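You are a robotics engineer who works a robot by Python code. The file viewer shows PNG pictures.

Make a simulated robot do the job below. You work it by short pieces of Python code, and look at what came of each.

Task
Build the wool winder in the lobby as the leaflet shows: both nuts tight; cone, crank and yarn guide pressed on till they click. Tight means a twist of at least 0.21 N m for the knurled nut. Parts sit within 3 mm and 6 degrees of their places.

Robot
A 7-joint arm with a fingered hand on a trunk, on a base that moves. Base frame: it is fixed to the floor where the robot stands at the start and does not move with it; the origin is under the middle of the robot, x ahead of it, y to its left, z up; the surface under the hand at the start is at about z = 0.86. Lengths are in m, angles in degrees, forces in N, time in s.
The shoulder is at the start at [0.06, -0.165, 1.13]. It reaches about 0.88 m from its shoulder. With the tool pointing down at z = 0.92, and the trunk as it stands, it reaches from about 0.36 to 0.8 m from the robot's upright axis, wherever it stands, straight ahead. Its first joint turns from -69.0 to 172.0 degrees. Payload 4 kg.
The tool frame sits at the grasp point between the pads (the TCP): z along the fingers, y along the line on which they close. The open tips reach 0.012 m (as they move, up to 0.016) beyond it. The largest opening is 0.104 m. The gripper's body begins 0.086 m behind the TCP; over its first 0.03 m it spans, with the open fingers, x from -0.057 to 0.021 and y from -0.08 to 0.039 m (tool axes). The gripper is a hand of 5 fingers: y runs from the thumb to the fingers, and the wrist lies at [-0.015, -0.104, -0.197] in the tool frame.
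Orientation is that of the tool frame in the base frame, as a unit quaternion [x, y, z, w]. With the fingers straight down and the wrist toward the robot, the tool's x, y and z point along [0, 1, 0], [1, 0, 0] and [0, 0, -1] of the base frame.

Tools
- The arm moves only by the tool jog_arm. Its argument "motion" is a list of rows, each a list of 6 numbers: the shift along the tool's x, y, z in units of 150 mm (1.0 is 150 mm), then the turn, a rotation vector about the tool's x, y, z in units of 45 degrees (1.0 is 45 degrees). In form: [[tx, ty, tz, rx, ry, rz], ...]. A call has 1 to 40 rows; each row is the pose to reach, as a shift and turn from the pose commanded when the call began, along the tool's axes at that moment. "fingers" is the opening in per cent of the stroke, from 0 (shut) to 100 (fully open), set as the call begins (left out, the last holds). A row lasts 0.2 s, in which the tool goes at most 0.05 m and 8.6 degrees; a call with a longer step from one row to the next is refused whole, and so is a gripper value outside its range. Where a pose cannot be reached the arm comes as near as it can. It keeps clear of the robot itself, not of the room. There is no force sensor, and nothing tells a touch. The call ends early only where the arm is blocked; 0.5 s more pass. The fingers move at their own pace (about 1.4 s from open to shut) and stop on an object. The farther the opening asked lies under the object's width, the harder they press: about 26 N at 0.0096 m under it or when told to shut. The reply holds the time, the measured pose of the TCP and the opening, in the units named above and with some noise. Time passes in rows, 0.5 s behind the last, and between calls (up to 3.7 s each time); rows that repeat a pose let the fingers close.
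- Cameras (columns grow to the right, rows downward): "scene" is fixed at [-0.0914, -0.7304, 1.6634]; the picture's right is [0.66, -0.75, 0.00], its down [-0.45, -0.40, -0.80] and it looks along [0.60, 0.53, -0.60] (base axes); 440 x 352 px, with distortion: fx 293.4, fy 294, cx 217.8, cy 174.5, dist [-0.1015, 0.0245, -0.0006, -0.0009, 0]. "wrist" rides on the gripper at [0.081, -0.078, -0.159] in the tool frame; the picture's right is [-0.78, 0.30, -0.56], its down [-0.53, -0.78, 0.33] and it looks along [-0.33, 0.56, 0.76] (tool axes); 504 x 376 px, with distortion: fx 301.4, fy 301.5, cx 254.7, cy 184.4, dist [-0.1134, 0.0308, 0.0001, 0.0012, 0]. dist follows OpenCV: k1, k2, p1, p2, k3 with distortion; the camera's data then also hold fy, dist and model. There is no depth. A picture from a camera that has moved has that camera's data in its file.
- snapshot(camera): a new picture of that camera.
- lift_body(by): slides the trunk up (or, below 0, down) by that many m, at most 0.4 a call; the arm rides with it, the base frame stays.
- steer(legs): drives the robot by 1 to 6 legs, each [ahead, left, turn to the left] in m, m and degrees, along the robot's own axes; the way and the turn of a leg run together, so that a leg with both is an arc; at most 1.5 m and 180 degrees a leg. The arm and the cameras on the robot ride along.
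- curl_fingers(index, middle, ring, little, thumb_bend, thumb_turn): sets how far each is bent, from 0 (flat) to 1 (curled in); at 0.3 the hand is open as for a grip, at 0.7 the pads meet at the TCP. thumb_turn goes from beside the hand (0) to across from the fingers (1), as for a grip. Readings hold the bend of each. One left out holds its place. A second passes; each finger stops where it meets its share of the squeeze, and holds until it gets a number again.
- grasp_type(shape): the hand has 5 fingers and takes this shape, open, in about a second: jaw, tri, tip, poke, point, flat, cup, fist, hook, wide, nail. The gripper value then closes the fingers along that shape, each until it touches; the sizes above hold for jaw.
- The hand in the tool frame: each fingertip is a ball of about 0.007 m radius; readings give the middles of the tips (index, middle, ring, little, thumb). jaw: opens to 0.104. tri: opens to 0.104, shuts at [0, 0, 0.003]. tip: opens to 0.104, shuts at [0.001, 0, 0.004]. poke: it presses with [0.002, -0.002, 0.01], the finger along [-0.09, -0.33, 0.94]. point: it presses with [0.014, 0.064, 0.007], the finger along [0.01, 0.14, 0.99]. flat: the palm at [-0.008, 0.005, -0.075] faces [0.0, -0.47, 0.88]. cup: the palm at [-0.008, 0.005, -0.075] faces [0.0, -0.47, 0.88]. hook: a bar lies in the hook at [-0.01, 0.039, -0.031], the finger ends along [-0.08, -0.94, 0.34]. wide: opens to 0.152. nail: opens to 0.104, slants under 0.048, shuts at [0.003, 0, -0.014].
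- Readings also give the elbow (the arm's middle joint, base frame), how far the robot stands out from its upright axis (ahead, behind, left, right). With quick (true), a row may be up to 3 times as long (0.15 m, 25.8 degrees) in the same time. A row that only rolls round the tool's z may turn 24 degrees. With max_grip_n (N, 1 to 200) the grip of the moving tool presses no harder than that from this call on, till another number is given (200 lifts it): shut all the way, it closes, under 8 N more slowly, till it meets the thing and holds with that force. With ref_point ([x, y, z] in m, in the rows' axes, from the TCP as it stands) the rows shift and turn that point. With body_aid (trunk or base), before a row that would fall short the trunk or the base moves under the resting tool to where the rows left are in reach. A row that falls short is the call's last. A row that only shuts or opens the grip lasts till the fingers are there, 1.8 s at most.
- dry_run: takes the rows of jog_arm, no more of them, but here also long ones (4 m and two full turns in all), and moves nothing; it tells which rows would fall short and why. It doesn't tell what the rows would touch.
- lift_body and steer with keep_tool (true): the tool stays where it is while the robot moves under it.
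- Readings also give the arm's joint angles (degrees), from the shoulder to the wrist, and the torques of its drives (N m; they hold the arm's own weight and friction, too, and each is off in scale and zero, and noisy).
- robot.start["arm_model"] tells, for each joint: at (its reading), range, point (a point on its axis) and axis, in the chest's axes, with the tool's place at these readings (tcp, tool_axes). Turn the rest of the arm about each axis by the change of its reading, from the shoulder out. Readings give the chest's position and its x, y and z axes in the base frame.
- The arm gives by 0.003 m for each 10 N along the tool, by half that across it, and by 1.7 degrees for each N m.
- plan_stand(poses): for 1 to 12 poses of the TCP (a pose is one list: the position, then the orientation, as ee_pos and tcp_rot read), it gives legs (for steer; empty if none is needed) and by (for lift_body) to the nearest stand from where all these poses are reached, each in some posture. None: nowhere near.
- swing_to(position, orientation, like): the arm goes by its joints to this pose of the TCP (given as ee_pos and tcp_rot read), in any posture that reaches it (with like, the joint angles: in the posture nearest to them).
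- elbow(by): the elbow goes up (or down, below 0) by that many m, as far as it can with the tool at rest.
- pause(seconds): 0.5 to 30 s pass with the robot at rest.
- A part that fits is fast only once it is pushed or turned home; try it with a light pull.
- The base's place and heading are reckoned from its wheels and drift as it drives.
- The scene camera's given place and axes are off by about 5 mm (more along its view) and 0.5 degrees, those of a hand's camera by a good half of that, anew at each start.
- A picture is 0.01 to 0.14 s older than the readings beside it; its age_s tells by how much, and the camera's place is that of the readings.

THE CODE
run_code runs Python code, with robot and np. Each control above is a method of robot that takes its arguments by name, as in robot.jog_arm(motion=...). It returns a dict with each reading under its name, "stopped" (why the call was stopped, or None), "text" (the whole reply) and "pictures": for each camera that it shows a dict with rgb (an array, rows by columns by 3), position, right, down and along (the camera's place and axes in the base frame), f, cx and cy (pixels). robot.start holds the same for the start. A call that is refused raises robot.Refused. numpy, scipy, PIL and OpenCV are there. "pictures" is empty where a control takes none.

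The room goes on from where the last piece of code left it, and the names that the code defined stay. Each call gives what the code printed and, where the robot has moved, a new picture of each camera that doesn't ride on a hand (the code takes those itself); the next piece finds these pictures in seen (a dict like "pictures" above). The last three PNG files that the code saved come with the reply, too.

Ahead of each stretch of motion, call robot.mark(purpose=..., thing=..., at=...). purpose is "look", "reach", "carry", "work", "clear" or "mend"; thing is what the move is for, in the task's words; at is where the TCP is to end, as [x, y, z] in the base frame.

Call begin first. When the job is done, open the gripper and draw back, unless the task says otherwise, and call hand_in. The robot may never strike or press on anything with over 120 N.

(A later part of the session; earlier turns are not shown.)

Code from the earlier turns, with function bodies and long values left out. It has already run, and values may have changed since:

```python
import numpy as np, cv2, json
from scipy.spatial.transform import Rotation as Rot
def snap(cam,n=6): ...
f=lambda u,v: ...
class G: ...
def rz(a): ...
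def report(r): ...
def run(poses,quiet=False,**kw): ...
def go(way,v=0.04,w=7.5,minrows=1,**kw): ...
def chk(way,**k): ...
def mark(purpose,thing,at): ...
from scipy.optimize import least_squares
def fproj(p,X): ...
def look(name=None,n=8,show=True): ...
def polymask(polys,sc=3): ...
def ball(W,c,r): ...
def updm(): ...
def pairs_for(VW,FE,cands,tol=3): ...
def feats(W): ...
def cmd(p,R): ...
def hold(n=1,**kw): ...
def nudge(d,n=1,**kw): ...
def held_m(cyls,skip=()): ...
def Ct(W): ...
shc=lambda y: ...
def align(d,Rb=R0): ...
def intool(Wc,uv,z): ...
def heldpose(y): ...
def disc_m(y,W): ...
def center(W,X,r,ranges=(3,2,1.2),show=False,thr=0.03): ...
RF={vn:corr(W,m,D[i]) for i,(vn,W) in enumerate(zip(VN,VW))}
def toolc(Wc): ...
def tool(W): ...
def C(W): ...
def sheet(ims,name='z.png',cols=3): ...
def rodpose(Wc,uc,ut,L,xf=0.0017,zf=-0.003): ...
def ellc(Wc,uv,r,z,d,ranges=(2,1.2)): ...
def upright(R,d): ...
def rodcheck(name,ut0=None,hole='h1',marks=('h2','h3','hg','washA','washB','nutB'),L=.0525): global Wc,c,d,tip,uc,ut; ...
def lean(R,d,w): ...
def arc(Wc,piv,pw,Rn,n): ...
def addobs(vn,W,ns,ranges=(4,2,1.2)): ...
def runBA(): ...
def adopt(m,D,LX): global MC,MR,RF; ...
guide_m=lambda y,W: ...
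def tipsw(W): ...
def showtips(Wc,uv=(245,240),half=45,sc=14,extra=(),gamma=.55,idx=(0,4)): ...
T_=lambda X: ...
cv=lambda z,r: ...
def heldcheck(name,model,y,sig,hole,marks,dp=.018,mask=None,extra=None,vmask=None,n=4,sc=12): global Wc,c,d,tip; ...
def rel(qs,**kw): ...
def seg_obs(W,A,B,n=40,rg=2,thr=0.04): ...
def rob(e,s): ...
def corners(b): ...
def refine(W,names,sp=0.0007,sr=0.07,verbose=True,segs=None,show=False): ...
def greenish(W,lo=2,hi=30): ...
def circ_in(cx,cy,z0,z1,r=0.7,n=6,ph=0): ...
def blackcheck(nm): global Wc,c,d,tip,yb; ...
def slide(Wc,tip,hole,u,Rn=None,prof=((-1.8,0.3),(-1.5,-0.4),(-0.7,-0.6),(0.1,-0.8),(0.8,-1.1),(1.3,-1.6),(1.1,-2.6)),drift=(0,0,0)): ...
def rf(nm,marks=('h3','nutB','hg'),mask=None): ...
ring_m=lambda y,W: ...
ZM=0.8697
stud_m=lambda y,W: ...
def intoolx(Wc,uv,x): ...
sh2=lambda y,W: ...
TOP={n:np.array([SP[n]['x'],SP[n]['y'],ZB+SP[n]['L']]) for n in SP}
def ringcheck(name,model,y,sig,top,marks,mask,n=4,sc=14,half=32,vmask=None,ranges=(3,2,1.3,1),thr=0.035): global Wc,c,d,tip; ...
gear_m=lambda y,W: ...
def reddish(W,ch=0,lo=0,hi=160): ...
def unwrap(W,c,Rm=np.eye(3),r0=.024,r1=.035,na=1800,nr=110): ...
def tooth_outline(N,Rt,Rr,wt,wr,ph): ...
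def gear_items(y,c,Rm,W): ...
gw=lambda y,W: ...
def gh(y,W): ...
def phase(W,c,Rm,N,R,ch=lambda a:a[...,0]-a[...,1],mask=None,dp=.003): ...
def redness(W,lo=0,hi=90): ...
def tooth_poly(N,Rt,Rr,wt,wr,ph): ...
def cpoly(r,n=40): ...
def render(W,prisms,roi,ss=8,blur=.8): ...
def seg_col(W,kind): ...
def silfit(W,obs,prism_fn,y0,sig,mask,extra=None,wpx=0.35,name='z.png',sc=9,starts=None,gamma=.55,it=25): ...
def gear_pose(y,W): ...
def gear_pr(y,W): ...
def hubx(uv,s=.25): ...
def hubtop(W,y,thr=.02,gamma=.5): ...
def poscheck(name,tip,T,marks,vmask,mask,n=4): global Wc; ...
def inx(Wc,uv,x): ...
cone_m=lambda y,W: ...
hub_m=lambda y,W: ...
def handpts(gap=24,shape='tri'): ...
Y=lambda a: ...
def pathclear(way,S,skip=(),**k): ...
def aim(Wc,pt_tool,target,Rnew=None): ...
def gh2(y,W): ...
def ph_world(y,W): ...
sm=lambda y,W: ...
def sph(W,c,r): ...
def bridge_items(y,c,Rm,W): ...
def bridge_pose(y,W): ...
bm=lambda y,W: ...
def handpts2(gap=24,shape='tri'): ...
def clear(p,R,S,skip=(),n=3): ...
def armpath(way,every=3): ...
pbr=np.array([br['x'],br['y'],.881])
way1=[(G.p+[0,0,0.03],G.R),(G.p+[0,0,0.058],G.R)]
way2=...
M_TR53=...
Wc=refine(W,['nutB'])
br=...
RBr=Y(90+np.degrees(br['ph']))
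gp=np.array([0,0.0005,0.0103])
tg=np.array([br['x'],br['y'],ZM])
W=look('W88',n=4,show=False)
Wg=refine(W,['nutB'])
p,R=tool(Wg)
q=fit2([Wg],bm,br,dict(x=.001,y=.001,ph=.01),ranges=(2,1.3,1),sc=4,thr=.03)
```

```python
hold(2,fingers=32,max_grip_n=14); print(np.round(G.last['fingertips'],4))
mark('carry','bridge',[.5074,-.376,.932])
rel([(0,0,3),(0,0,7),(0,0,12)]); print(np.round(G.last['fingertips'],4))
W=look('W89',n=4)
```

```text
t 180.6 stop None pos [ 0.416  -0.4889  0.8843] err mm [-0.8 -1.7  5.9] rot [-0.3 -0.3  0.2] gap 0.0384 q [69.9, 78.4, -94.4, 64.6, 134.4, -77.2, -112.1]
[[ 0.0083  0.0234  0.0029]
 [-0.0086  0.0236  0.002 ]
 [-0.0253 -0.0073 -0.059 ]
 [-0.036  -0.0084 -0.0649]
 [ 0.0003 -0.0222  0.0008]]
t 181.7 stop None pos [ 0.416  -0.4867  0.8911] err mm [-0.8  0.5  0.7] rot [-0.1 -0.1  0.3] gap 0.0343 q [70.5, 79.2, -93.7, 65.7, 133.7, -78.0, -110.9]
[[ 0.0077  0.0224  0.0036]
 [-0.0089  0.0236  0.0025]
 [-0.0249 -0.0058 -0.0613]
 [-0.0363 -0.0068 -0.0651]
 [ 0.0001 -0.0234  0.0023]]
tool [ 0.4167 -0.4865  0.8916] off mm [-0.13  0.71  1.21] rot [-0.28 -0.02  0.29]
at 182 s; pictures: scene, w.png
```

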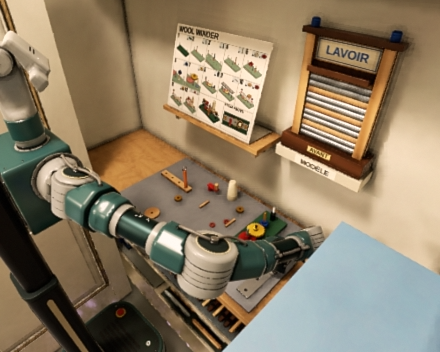

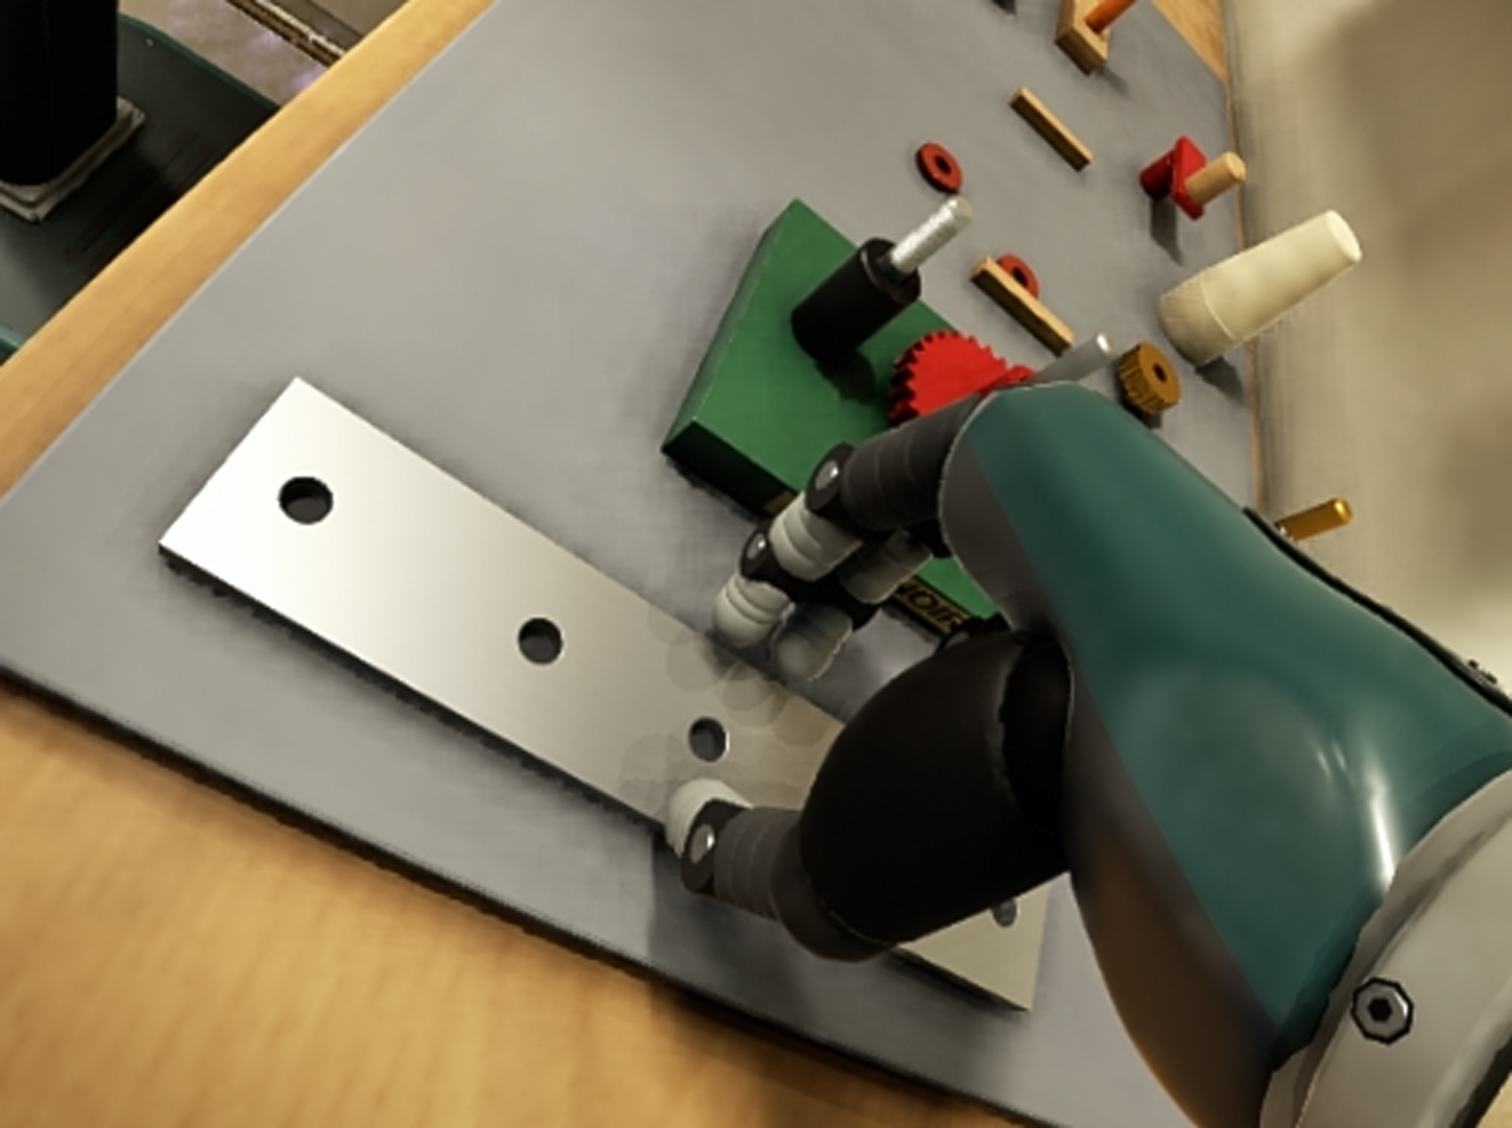

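```python
mark('mend','bridge',[.418,-.488,.866])
rel([(0,-2,5),(0,-4,11)],fingers=50)
r=robot.grasp_type(shape='nail'); G.last=r; report(r); print(np.round(r['fingertips'],4))
G.off=np.array([-0.3,0.3,1.0])*1e-3
go([cmd(np.array([br['x'],br['y'],.889])-RBr@[0.0025,0,0],RBr)],v=0.005,minrows=5,fingers=48); print(np.round(G.last['fingertips'],4))
```

```text
t 183.1 stop None pos [ 0.4161 -0.492   0.9027] err mm [-0.7 -0.8  1.3] rot [-0.1 -0.1  0.3] gap 0.0512 q [71.4, 79.7, -92.9, 65.8, 133.0, -79.5, -110.3]
t 184.0 stop None pos [ 0.4166 -0.4924  0.9027] err mm [-0.2 -1.2  1.3] rot [-0.1 -0.1  0.3] gap 0.0976 q [71.4, 79.6, -92.9, 65.6, 133.1, -79.6, -110.3]
[[ 0.0011  0.0584  0.0015]
 [-0.0086 -0.004  -0.0447]
 [-0.0252 -0.0065 -0.0557]
 [-0.0359 -0.0077 -0.0629]
 [-0.0003 -0.0587  0.0019]]
t 185.5 stop None pos [ 0.4193 -0.4885  0.8894] err mm [-0.5  0.1  1.4] rot [-0.1 -0.1  0.2] gap 0.0499 q [69.9, 78.6, -93.1, 65.1, 133.5, -77.8, -111.1]
[[ 0.001   0.0311 -0.0119]
 [-0.0094 -0.004  -0.0482]
 [-0.0249 -0.007  -0.055 ]
 [-0.0359 -0.0077 -0.0629]
 [ 0.0011 -0.0316 -0.0131]]
at 186 s; pictures: scene
```

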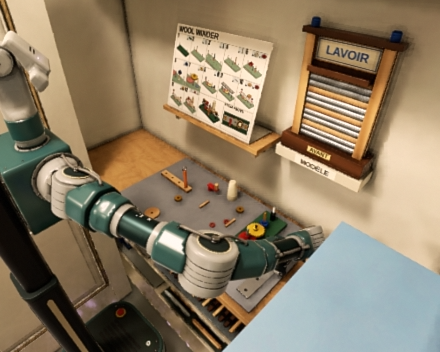

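```python
W=look('W90',n=8); print(np.round(G.last['fingertips'],4))
```

```text
tool [ 0.4197 -0.4867  0.8896] off mm [-0.13  1.91  1.56] rot [-0.03 -0.16  0.18]
[[ 0.001   0.0311 -0.0119]
 [-0.0094 -0.004  -0.0482]
 [-0.0249 -0.007  -0.055 ]
 [-0.0359 -0.0077 -0.0629]
 [ 0.0011 -0.0316 -0.0131]]
at 186 s; pictures: w.png
```

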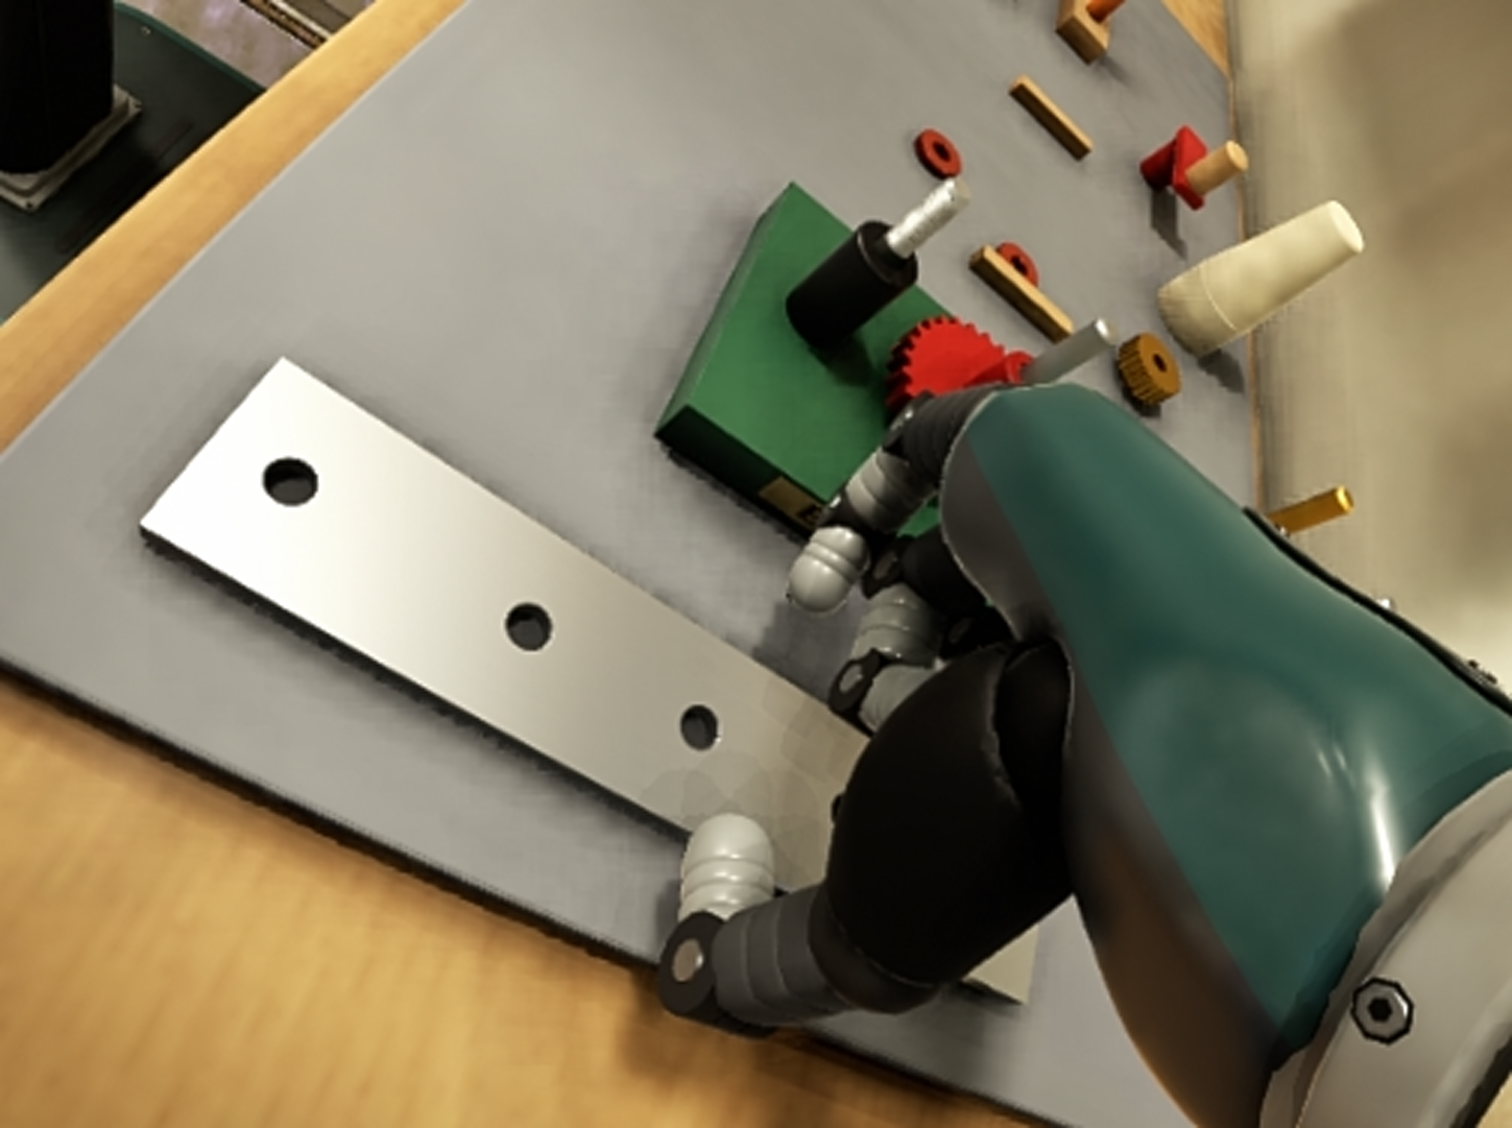

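```python
M_N48=polymask([[(783,595),(800,550),(825,505),(870,455),(905,400),(985,386),(1070,378),(1512,700),(1512,1128),(1190,1128),(1075,895),(950,990),(880,1015),(760,1040),(670,1015),(655,965),(678,915),(680,845),(710,812),(750,812),(778,850),(778,890),(825,885),(832,795),(865,735),(828,705),(835,665),(860,640),(870,590),(845,598),(820,616),(795,612)]])
W['mask']=M_N48; Wc=refine(W,['nutB']); Wc['mask']=M_N48; RF['W90']=Wc; p,R=tool(Wc); print((p-G.p)*1e3)
br=fit2([Wc],bm,br,dict(x=.001,y=.001,ph=.01),ranges=(3,2,1.3,1),sc=4,thr=.03,show=False)
RBr=Y(90+np.degrees(br['ph']))
gp=np.array([0.0011,-0.0002,-0.0045]); tg=np.array([br['x'],br['y'],ZM])
mark('reach','bridge',tg-[0,0,.005])
go([aim(Wc,gp,tg-np.array([0,-0.3e-3,0.8e-3]),RBr)],v=0.007)
W=look('W91',n=6,show=False); W['mask']=M_N48; Wg=refine(W,['nutB']); Wg['mask']=M_N48; p,R=tool(Wg)
q=fit2([Wg],bm,br,dict(x=.001,y=.001,ph=.01),ranges=(2,1.3,1),sc=4,thr=.03)
print('centre in tool',R.T@(np.array([q['x'],q['y'],ZM])-p)*1e3,'off',(p-G.p)*1e3,'yaw err',np.degrees(np.arctan2(-R[1,0],-R[0,0])-q['ph'])); print(np.round(G.last['fingertips'],4))
```

```text
refine d [ 0.57 -0.99 -0.4  -0.05  0.02 -0.06] sd [0.25 0.31 0.42] {'nutB': [-0.2, 0.5]} [(9, -0.09), (6, -0.06), (26, 0.01)]
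[0.4723 0.7012 1.0777]
x=416.34(0.06) y=-487.53(0.06) ph=-87.07(0.87) n [125] rms 0.32
t 186.8 stop None pos [ 0.4159 -0.489   0.8645] err mm [-1.1 -1.2  1.2] rot [-0.1 -0.3  0.1] gap 0.0493 q [72.1, 77.3, -100.2, 63.6, 137.0, -74.9, -114.4]
tool [ 0.4163 -0.4882  0.8655] off mm [-0.65 -0.37  2.14] rot [-0.18 -0.33  0.08]
refine d [ 0.8  -0.13  0.15 -0.02  0.02 -0.06] sd [0.24 0.5  0.41] {'nutB': [-0.3, 0.4]} [(9, -0.09), (26, -0.01)]
x=416.23(0.05) y=-488.06(0.05) ph=-85.28(0.71) n [128] rms 0.29
centre in tool [ 0.9595  0.325  -4.1328] off [ 0.1896 -0.6474  2.2485] yaw err -0.21095193157575357
[[ 0.001   0.0328 -0.0137]
 [-0.0094 -0.004  -0.0482]
 [-0.0249 -0.007  -0.055 ]
 [-0.0359 -0.0077 -0.0629]
 [ 0.0014 -0.0327 -0.0138]]
at 187 s; pictures: scene, z.png
```

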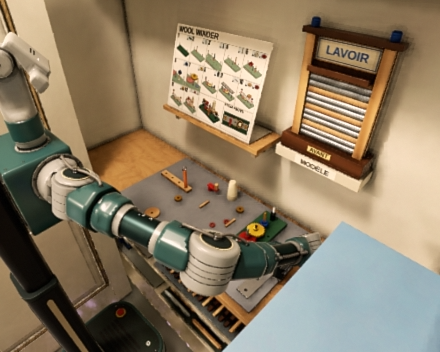

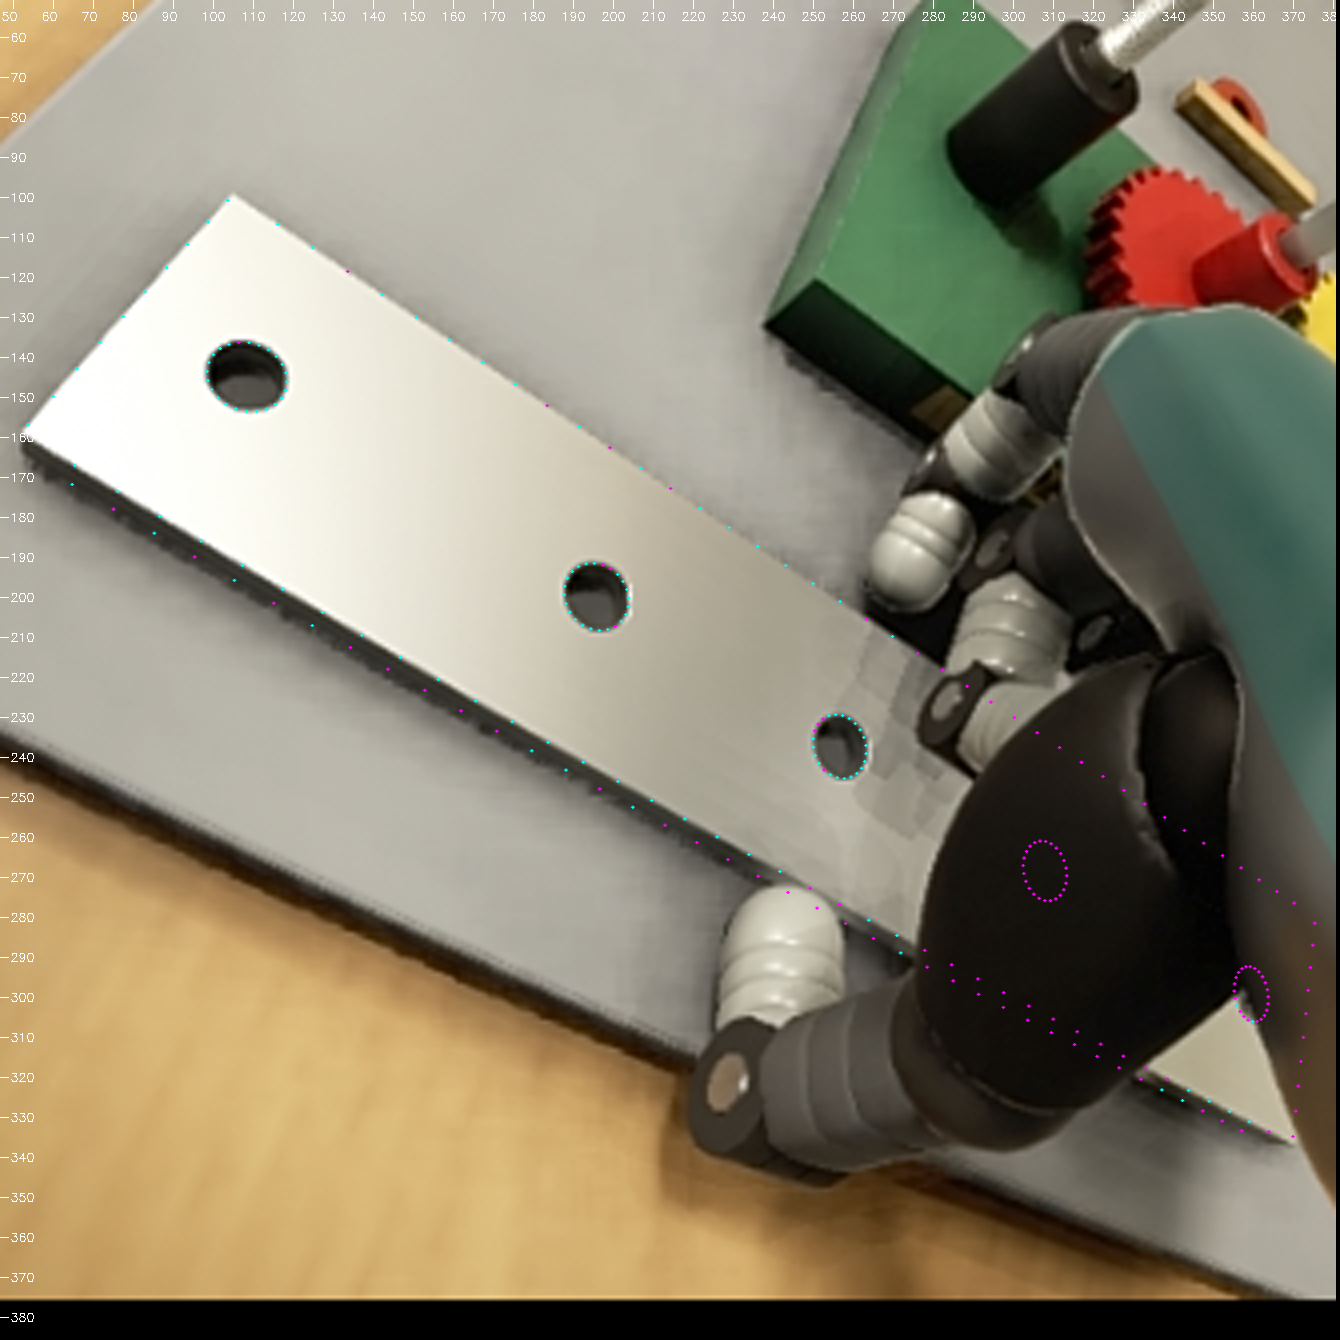

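```python
run([(G.p+[0,0,-0.0005],G.R)]*2,fingers=0,max_grip_n=10); print(np.round(G.last['fingertips'],4))
mark('carry','bridge',[.5074,-.376,.916])
rel([(0,0,3),(0,0,7),(0,0,12)]); print(np.round(G.last['fingertips'],4))
W=look('W92',n=6)
```

```text
t 187.7 stop None pos [ 0.4173 -0.487   0.8637] err mm [0.3 0.8 0.9] rot [-0.1 -0.1  0.1] gap 0.0402 q [72.0, 77.3, -100.2, 63.5, 137.0, -74.8, -114.5]
[[ 0.0018  0.0258 -0.0141]
 [-0.0094 -0.004  -0.0482]
 [-0.0249 -0.007  -0.055 ]
 [-0.0359 -0.0077 -0.0629]
 [ 0.0007 -0.0291 -0.0154]]
t 188.8 stop None pos [ 0.4156 -0.4878  0.8768] err mm [-1.4  0.   2. ] rot [-0.1 -0.1  0.1] gap 0.0371 q [73.1, 78.4, -99.4, 65.2, 135.8, -75.7, -112.9]
[[ 0.0018  0.0258 -0.0133]
 [-0.0085 -0.0032 -0.0574]
 [-0.0254 -0.0051 -0.0645]
 [-0.0368 -0.0056 -0.0693]
 [ 0.0009 -0.026  -0.015 ]]
tool [ 0.417  -0.4855  0.8761] off mm [0.01 2.33 1.23] rot [-0.06 -0.17  0.07]
at 189 s; pictures: scene, w.png
```

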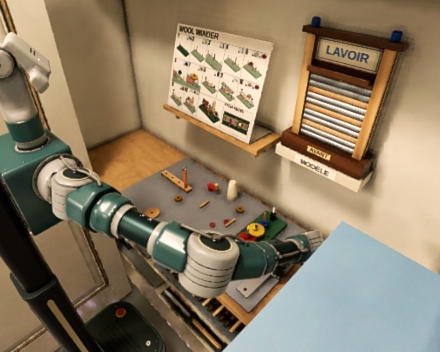

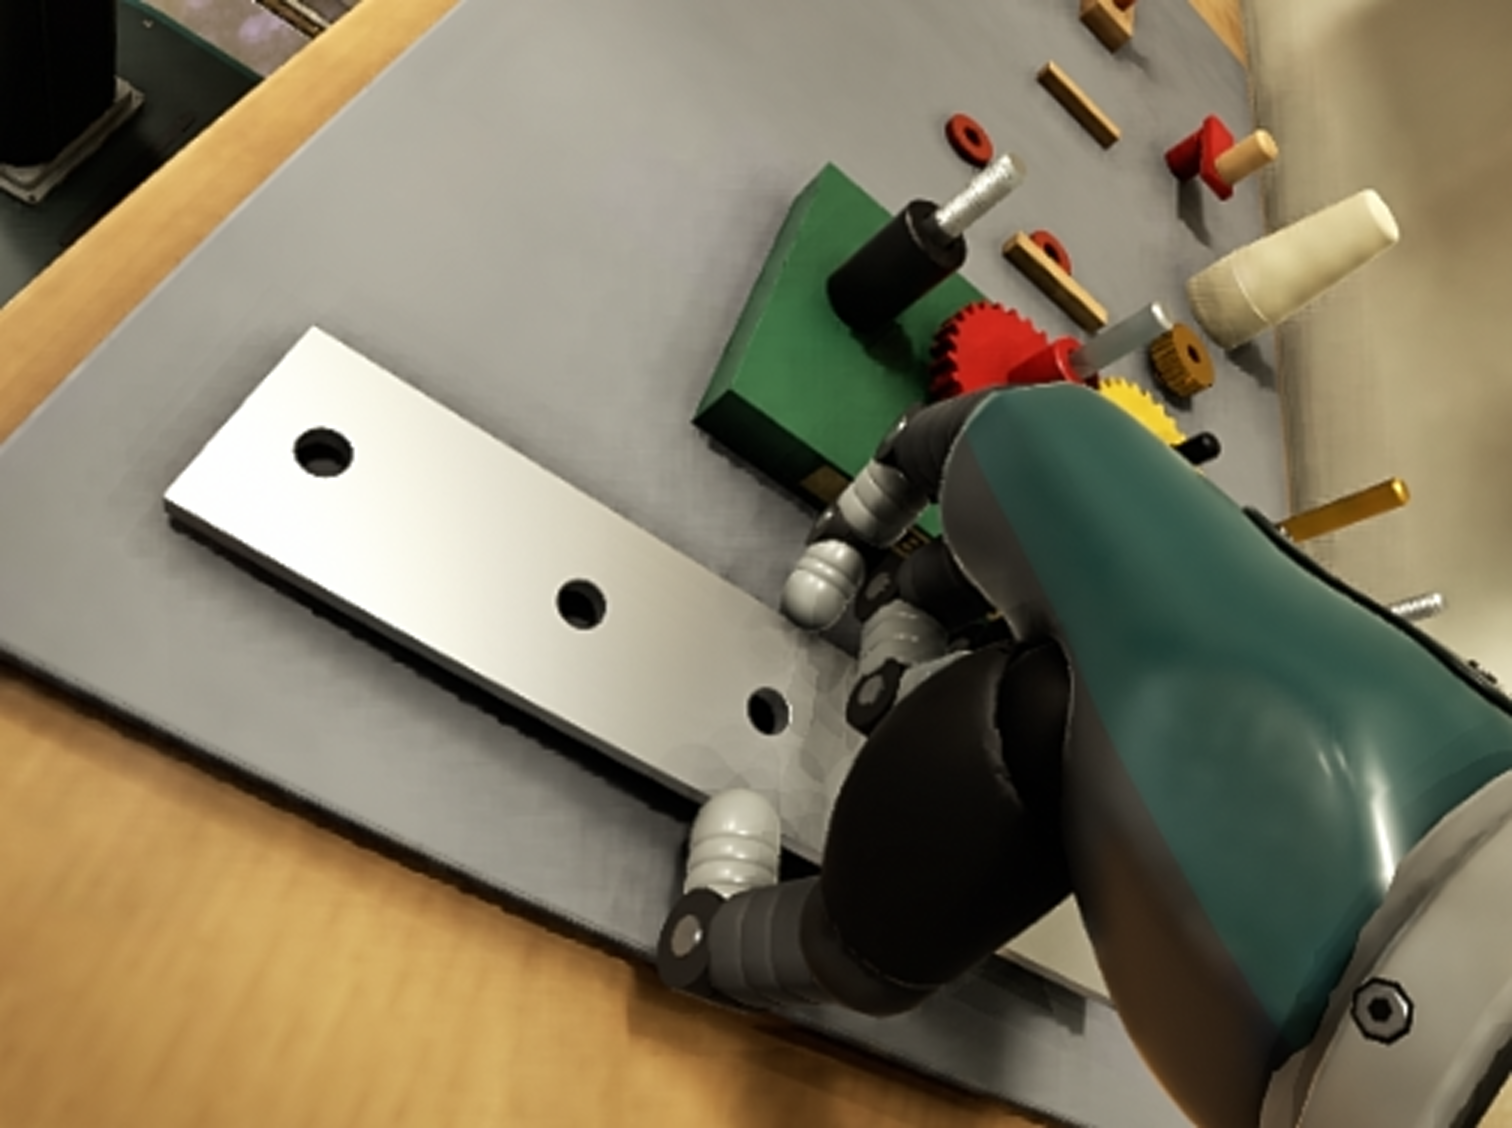

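```python
M_N37=polymask([[(778,605),(795,560),(820,515),(865,462),(900,410),(985,386),(1070,378),(1512,700),(1512,1128),(1190,1128),(1075,895),(950,990),(880,1018),(760,1012),(670,992),(653,945),(685,890),(688,820),(715,788),(755,786),(782,820),(780,880),(820,872),(828,795),(865,738),(843,715),(850,680),(860,640),(868,598),(845,615),(820,632),(792,628)]])
W['mask']=M_N37; Wc=C(W); Wc['mask']=M_N37; RF['W92']=Wc; p,R=tool(Wc)
bh=dict(br,held=True,x=.001,y=0,z=-.0045,a=0,b=0,ph=0)
SGB=dict(x=.002,y=.002,z=.002,a=.05,b=.05,ph=.03)
def bfit(Wc,y0,ranges=(3,2,1.3,1),**k):
    y=fit2([Wc],bm,y0,SGB,ranges=ranges,sc=4,thr=.03,**k); c,Rm=bridge_pose(y,Wc)
    print('centre',(c*1e3).round(2),'long axis',Rm[:,0].round(4),'yaw',np.degrees(np.arctan2(-Rm[1,0],-Rm[0,0])).round(2),'roll',np.degrees(Rm[2,1]).round(2),'pitch',np.degrees(Rm[2,0]).round(2)); return y
Wg2=RF['W92']
# start: near end still low
for b0 in (0.0,0.04,-0.04,0.08,-.08):
    y=dict(bh,b=b0); c,Rm=bridge_pose(y,Wc); print(b0,fproj(Wc,c+Rm@np.array([[.098,0,.006],[.044,0,.006],[0,0,.006]])).round(1).tolist())
print(np.array([(323,452),(581,604),(768,710)])/3-1/3)
```

```text
0.0 [[89.8, 163.5], [198.4, 217.4], [256.5, 237.3]]
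0.04 [[89.9, 163.7], [198.4, 217.4], [251.1, 234.8]]
-0.04 [[90.0, 163.4], [198.4, 217.4], [261.9, 239.8]]
0.08 [[90.2, 164.1], [198.4, 217.3], [245.6, 232.3]]
-0.08 [[90.4, 163.4], [198.3, 217.4], [267.1, 242.2]]
[[107.3333 150.3333]
 [193.3333 201.    ]
 [255.6667 236.3333]]
at 189 s; pictures: none, as the robot has not moved
```

```python
def binit(Wc,y0,holes):
    keys=list(SGB); sg=np.array([SGB[k] for k in keys]); b0=np.array([y0[k] for k in keys])
    def mk(z): return dict(y0,**dict(zip(keys,b0+z*sg)))
    def rs(z):
        c,Rm=bridge_pose(mk(z),Wc); return np.r_[z*.5,np.concatenate([(fproj(Wc,c+Rm@np.array([hx,0,.006]))[0]-f(*q))/.4 for hx,q in holes])]
    return mk(least_squares(rs,np.zeros(6)).x)
bh=binit(Wc,bh,[(.098,(323,452)),(.044,(581,604)),(0,(768,710))]); bh=bfit(Wc,bh)
```

```text
x=0.41(0.07) y=0.86(0.13) z=-2.85(0.28) a=15.43(5.32) b=69.25(4.56) ph=-2.03(1.91) n [130] rms 0.19
centre [ 416.65 -484.61  878.9 ] long axis [-0.9936  0.0892 -0.0696] yaw -5.13 roll 0.86 pitch -3.99
at 189 s; pictures: z.png
```

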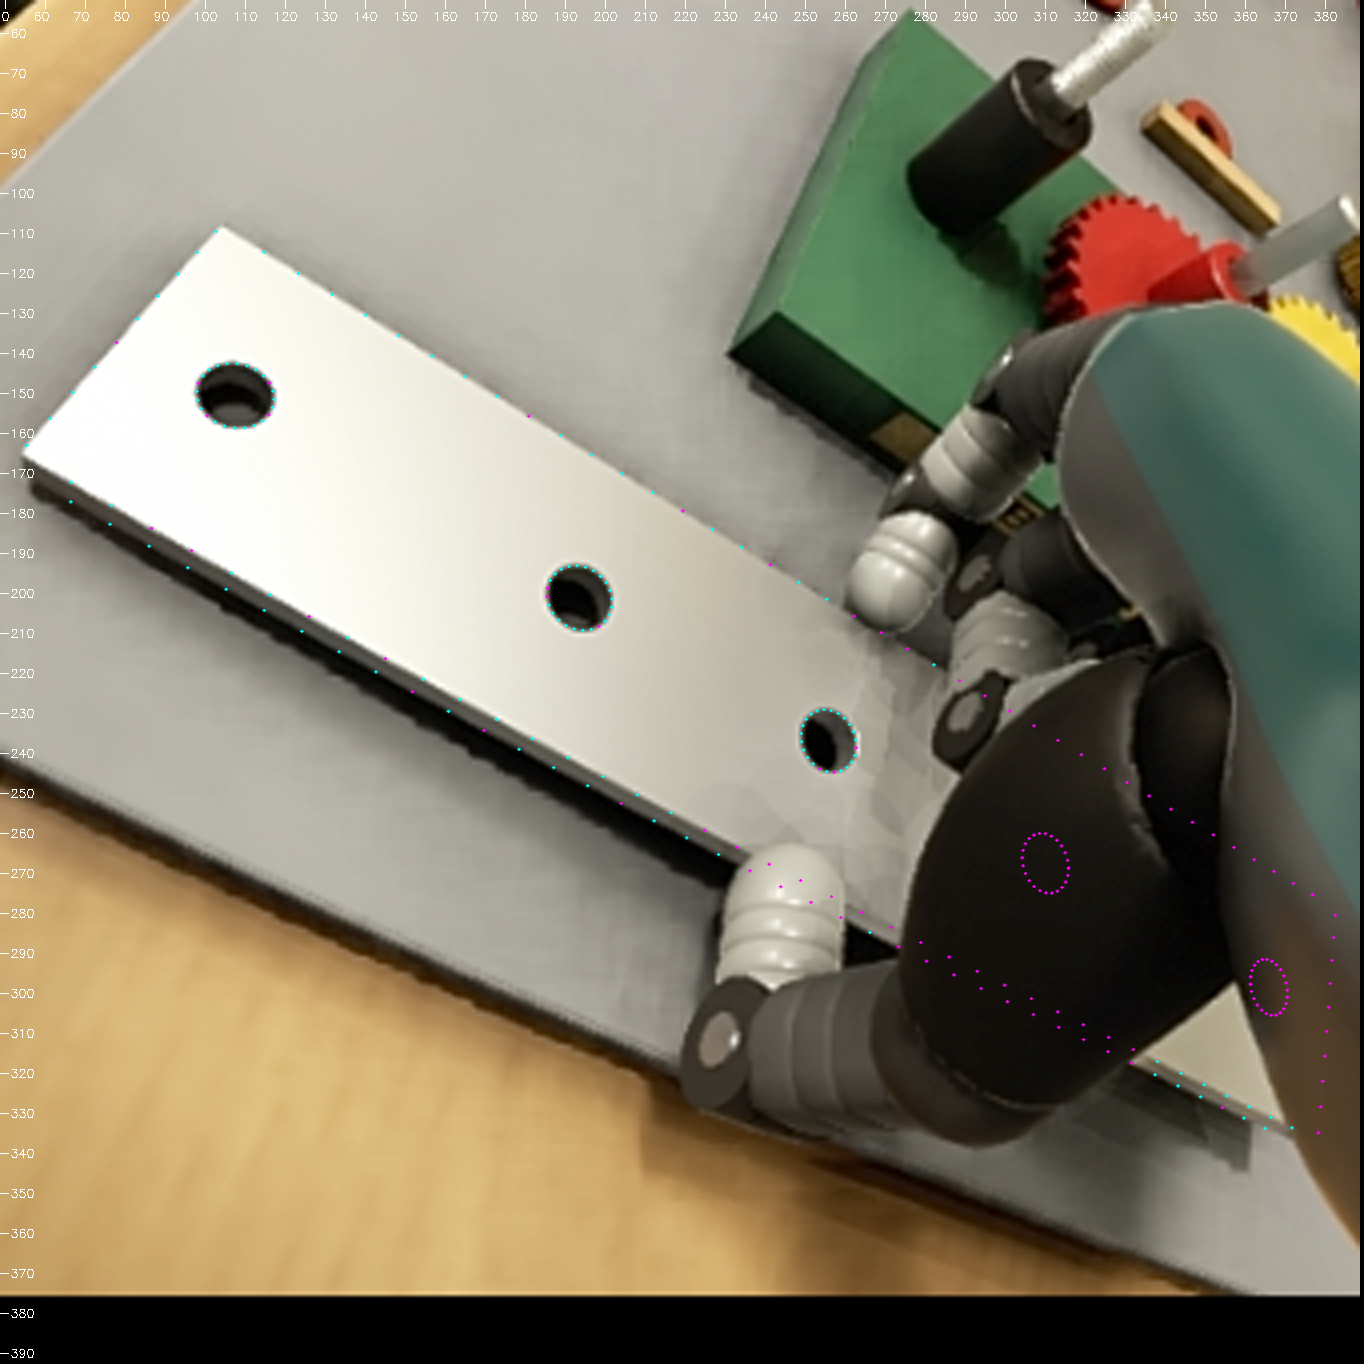

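```python
rel([(0,0,3),(0,0,7),(0,0,10)]); print(np.round(G.last['fingertips'],4))
W=look('W93',n=6,show=False); Wc=C(W); Wc['mask']=M_N37
bh2=bfit(Wc,bh,ranges=(8,5,3,2,1.3,1))
```

```text
t 189.7 stop None pos [ 0.4168 -0.4883  0.8859] err mm [-0.2 -0.5  1.1] rot [-0.1 -0.1  0.1] gap 0.0366 q [74.1, 79.0, -98.7, 65.9, 134.9, -76.7, -111.7]
[[ 0.0018  0.0258 -0.0133]
 [-0.0097 -0.0017 -0.0581]
 [-0.0251 -0.0041 -0.0662]
 [-0.0369 -0.0064 -0.0696]
 [ 0.0015 -0.0265 -0.0137]]
tool [ 0.418  -0.4873  0.8865] off mm [1.06 0.49 1.71] rot [-0.04 -0.33  0.07]
x=1.07(0.07) y=0.80(0.13) z=-2.54(0.28) a=11.83(5.19) b=72.70(4.36) ph=6.26(1.83) n [142] rms 0.22
centre [ 417.03 -486.45  889.07] long axis [-0.9938  0.0811 -0.0757] yaw -4.66 roll 0.65 pitch -4.34
at 190 s; pictures: scene, z.png
```

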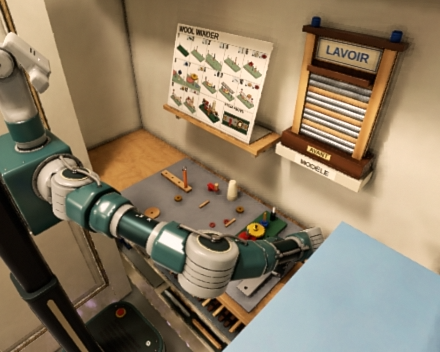

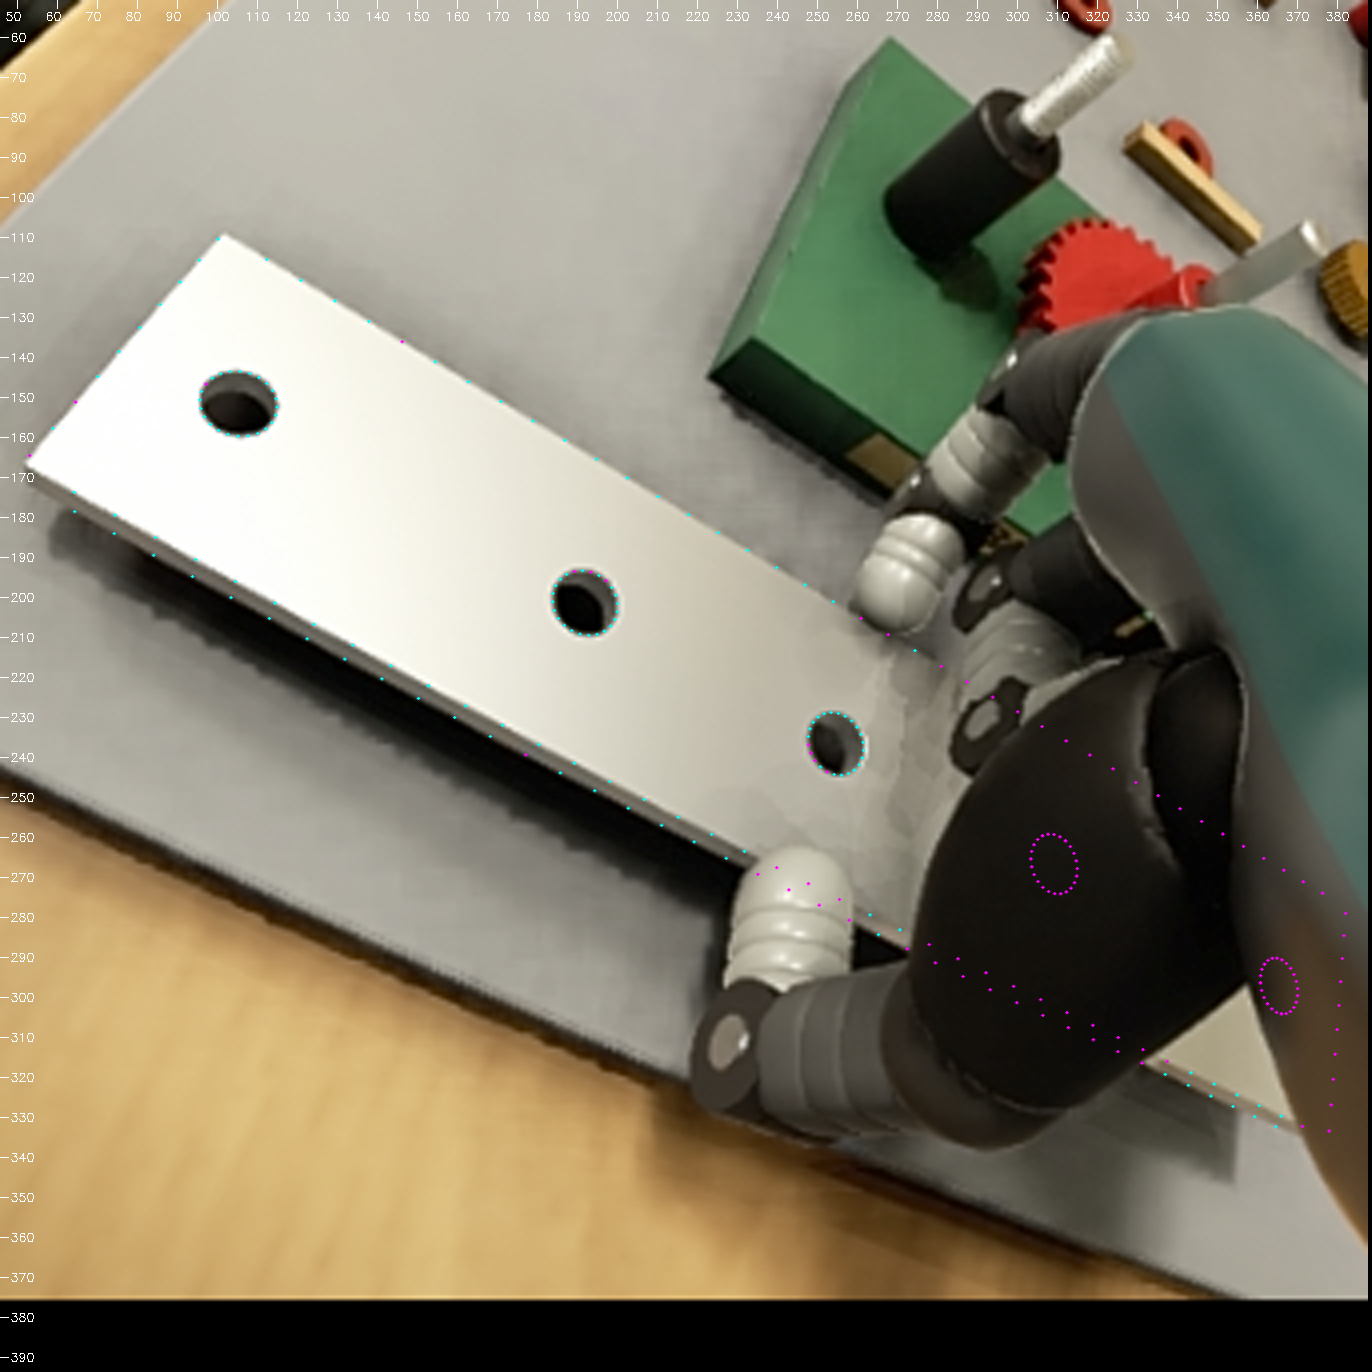

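```python
for i in range(3):
    Wk=snap('wrist',12); Wk['cmd']=(G.p.copy(),G.R.copy()); Wk=C(Wk); Wk['mask']=M_N37; bh2=bfit(Wk,bh2,show=False)
print(robot.snapshot(camera='wrist')['text'][:200])
```

```text
x=1.08(0.07) y=0.81(0.13) z=-2.52(0.28) a=11.07(5.15) b=72.44(4.35) ph=6.40(1.83) n [141] rms 0.23
centre [ 417.03 -486.44  889.05] long axis [-0.9939  0.081  -0.0755] yaw -4.66 roll 0.61 pitch -4.32
x=1.07(0.06) y=0.80(0.13) z=-2.55(0.28) a=10.92(5.10) b=72.66(4.38) ph=6.36(1.84) n [142] rms 0.23
centre [ 417.03 -486.45  889.07] long axis [-0.9938  0.081  -0.0757] yaw -4.66 roll 0.6 pitch -4.34
x=1.08(0.07) y=0.80(0.13) z=-2.53(0.28) a=11.56(5.16) b=72.36(4.36) ph=6.38(1.84) n [141] rms 0.22
centre [ 417.03 -486.45  889.05] long axis [-0.9939  0.081  -0.0754] yaw -4.66 roll 0.64 pitch -4.32
taken
at 190 s; pictures: none, as the robot has not moved
```

```python
bh=bh2; G.off=np.array([0,1.2,1.5])*1e-3
BYAW=np.degrees(np.arctan2(TOP['studF'][1]-TOP['studN'][1],TOP['studF'][0]-TOP['studN'][0])); print(BYAW)
p,R=tool(Wc); c,Rm=bridge_pose(bh,Wc); cb=np.array([bh['x'],bh['y'],bh['z']])
Rn=rz(BYAW-np.degrees(np.arctan2(-Rm[1,0],-Rm[0,0])))@R
Rn=Rot.from_rotvec(-Rm[:,0]*np.radians(0.6)).as_matrix()@Rn
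print((Rn@R.T@Rm).round(4))
way=[aim(Wc,cb,q,Rk) for q,Rk in [([0.425,-0.483,0.90],R),([0.472,-0.465,0.93],R),([0.50,-0.437,0.961],Rn),([0.5065,-0.40,0.9665],Rn),([0.5074,-0.376,0.9625],Rn)]]
pathclear(way,handpts2(40,'nail')); r=chk(way,v=0.016)
```

```text
-3.448791986736233
[[-0.9953 -0.0602 -0.0754]
 [ 0.06   -0.9982  0.0052]
 [-0.0756  0.0007  0.9971]]
[(3.9, 'blue?'), (21.3, 'shelf2'), (24.3, 'black'), (28.8, 'steel'), (35.7, 'brass'), (53.1, 'studN'), (76.3, 'studF')]
13 every row is in reach
at 190 s; pictures: scene
```

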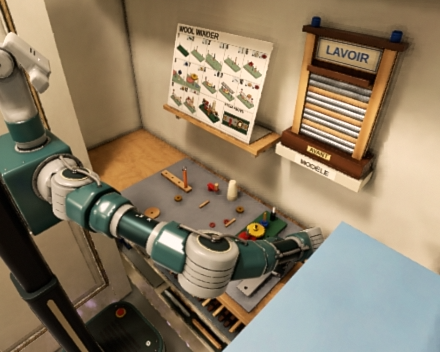

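```python
way[2]=aim(Wc,cb,[0.502,-0.43,0.964],Rn)
go(way[:3],v=0.016)
W=look('W94',n=4,show=False); Wk=C(W); Wk['mask']=M_N37; bh2=bfit(Wk,bh,ranges=(8,5,3,2,1.3,1)); print(np.round(G.last['fingertips'],4))
```

```text
t 192.1 stop None pos [ 0.5019 -0.431   0.9616] err mm [-0.1  0.3  1.8] rot [-0.3 -0.2 -0. ] gap 0.0366 q [82.1, 69.6, -92.8, 63.0, 129.7, -83.3, -98.8]
tool [ 0.5027 -0.4318  0.9605] off mm [ 0.77 -0.46  0.77] rot [-0.25 -0.29  0.11]
x=0.95(0.07) y=0.89(0.13) z=-2.42(0.28) a=5.11(5.49) b=94.64(4.43) ph=5.78(1.89) n [142] rms 0.21
centre [ 501.84 -430.86  962.96] long axis [-0.9935  0.0597 -0.0973] yaw -3.44 roll -0.11 pitch -5.58
[[ 0.0018  0.0258 -0.0133]
 [-0.0097 -0.0017 -0.0581]
 [-0.0251 -0.0041 -0.0662]
 [-0.0369 -0.0064 -0.0696]
 [ 0.0015 -0.0265 -0.0137]]
at 192 s; pictures: scene, z.png
```

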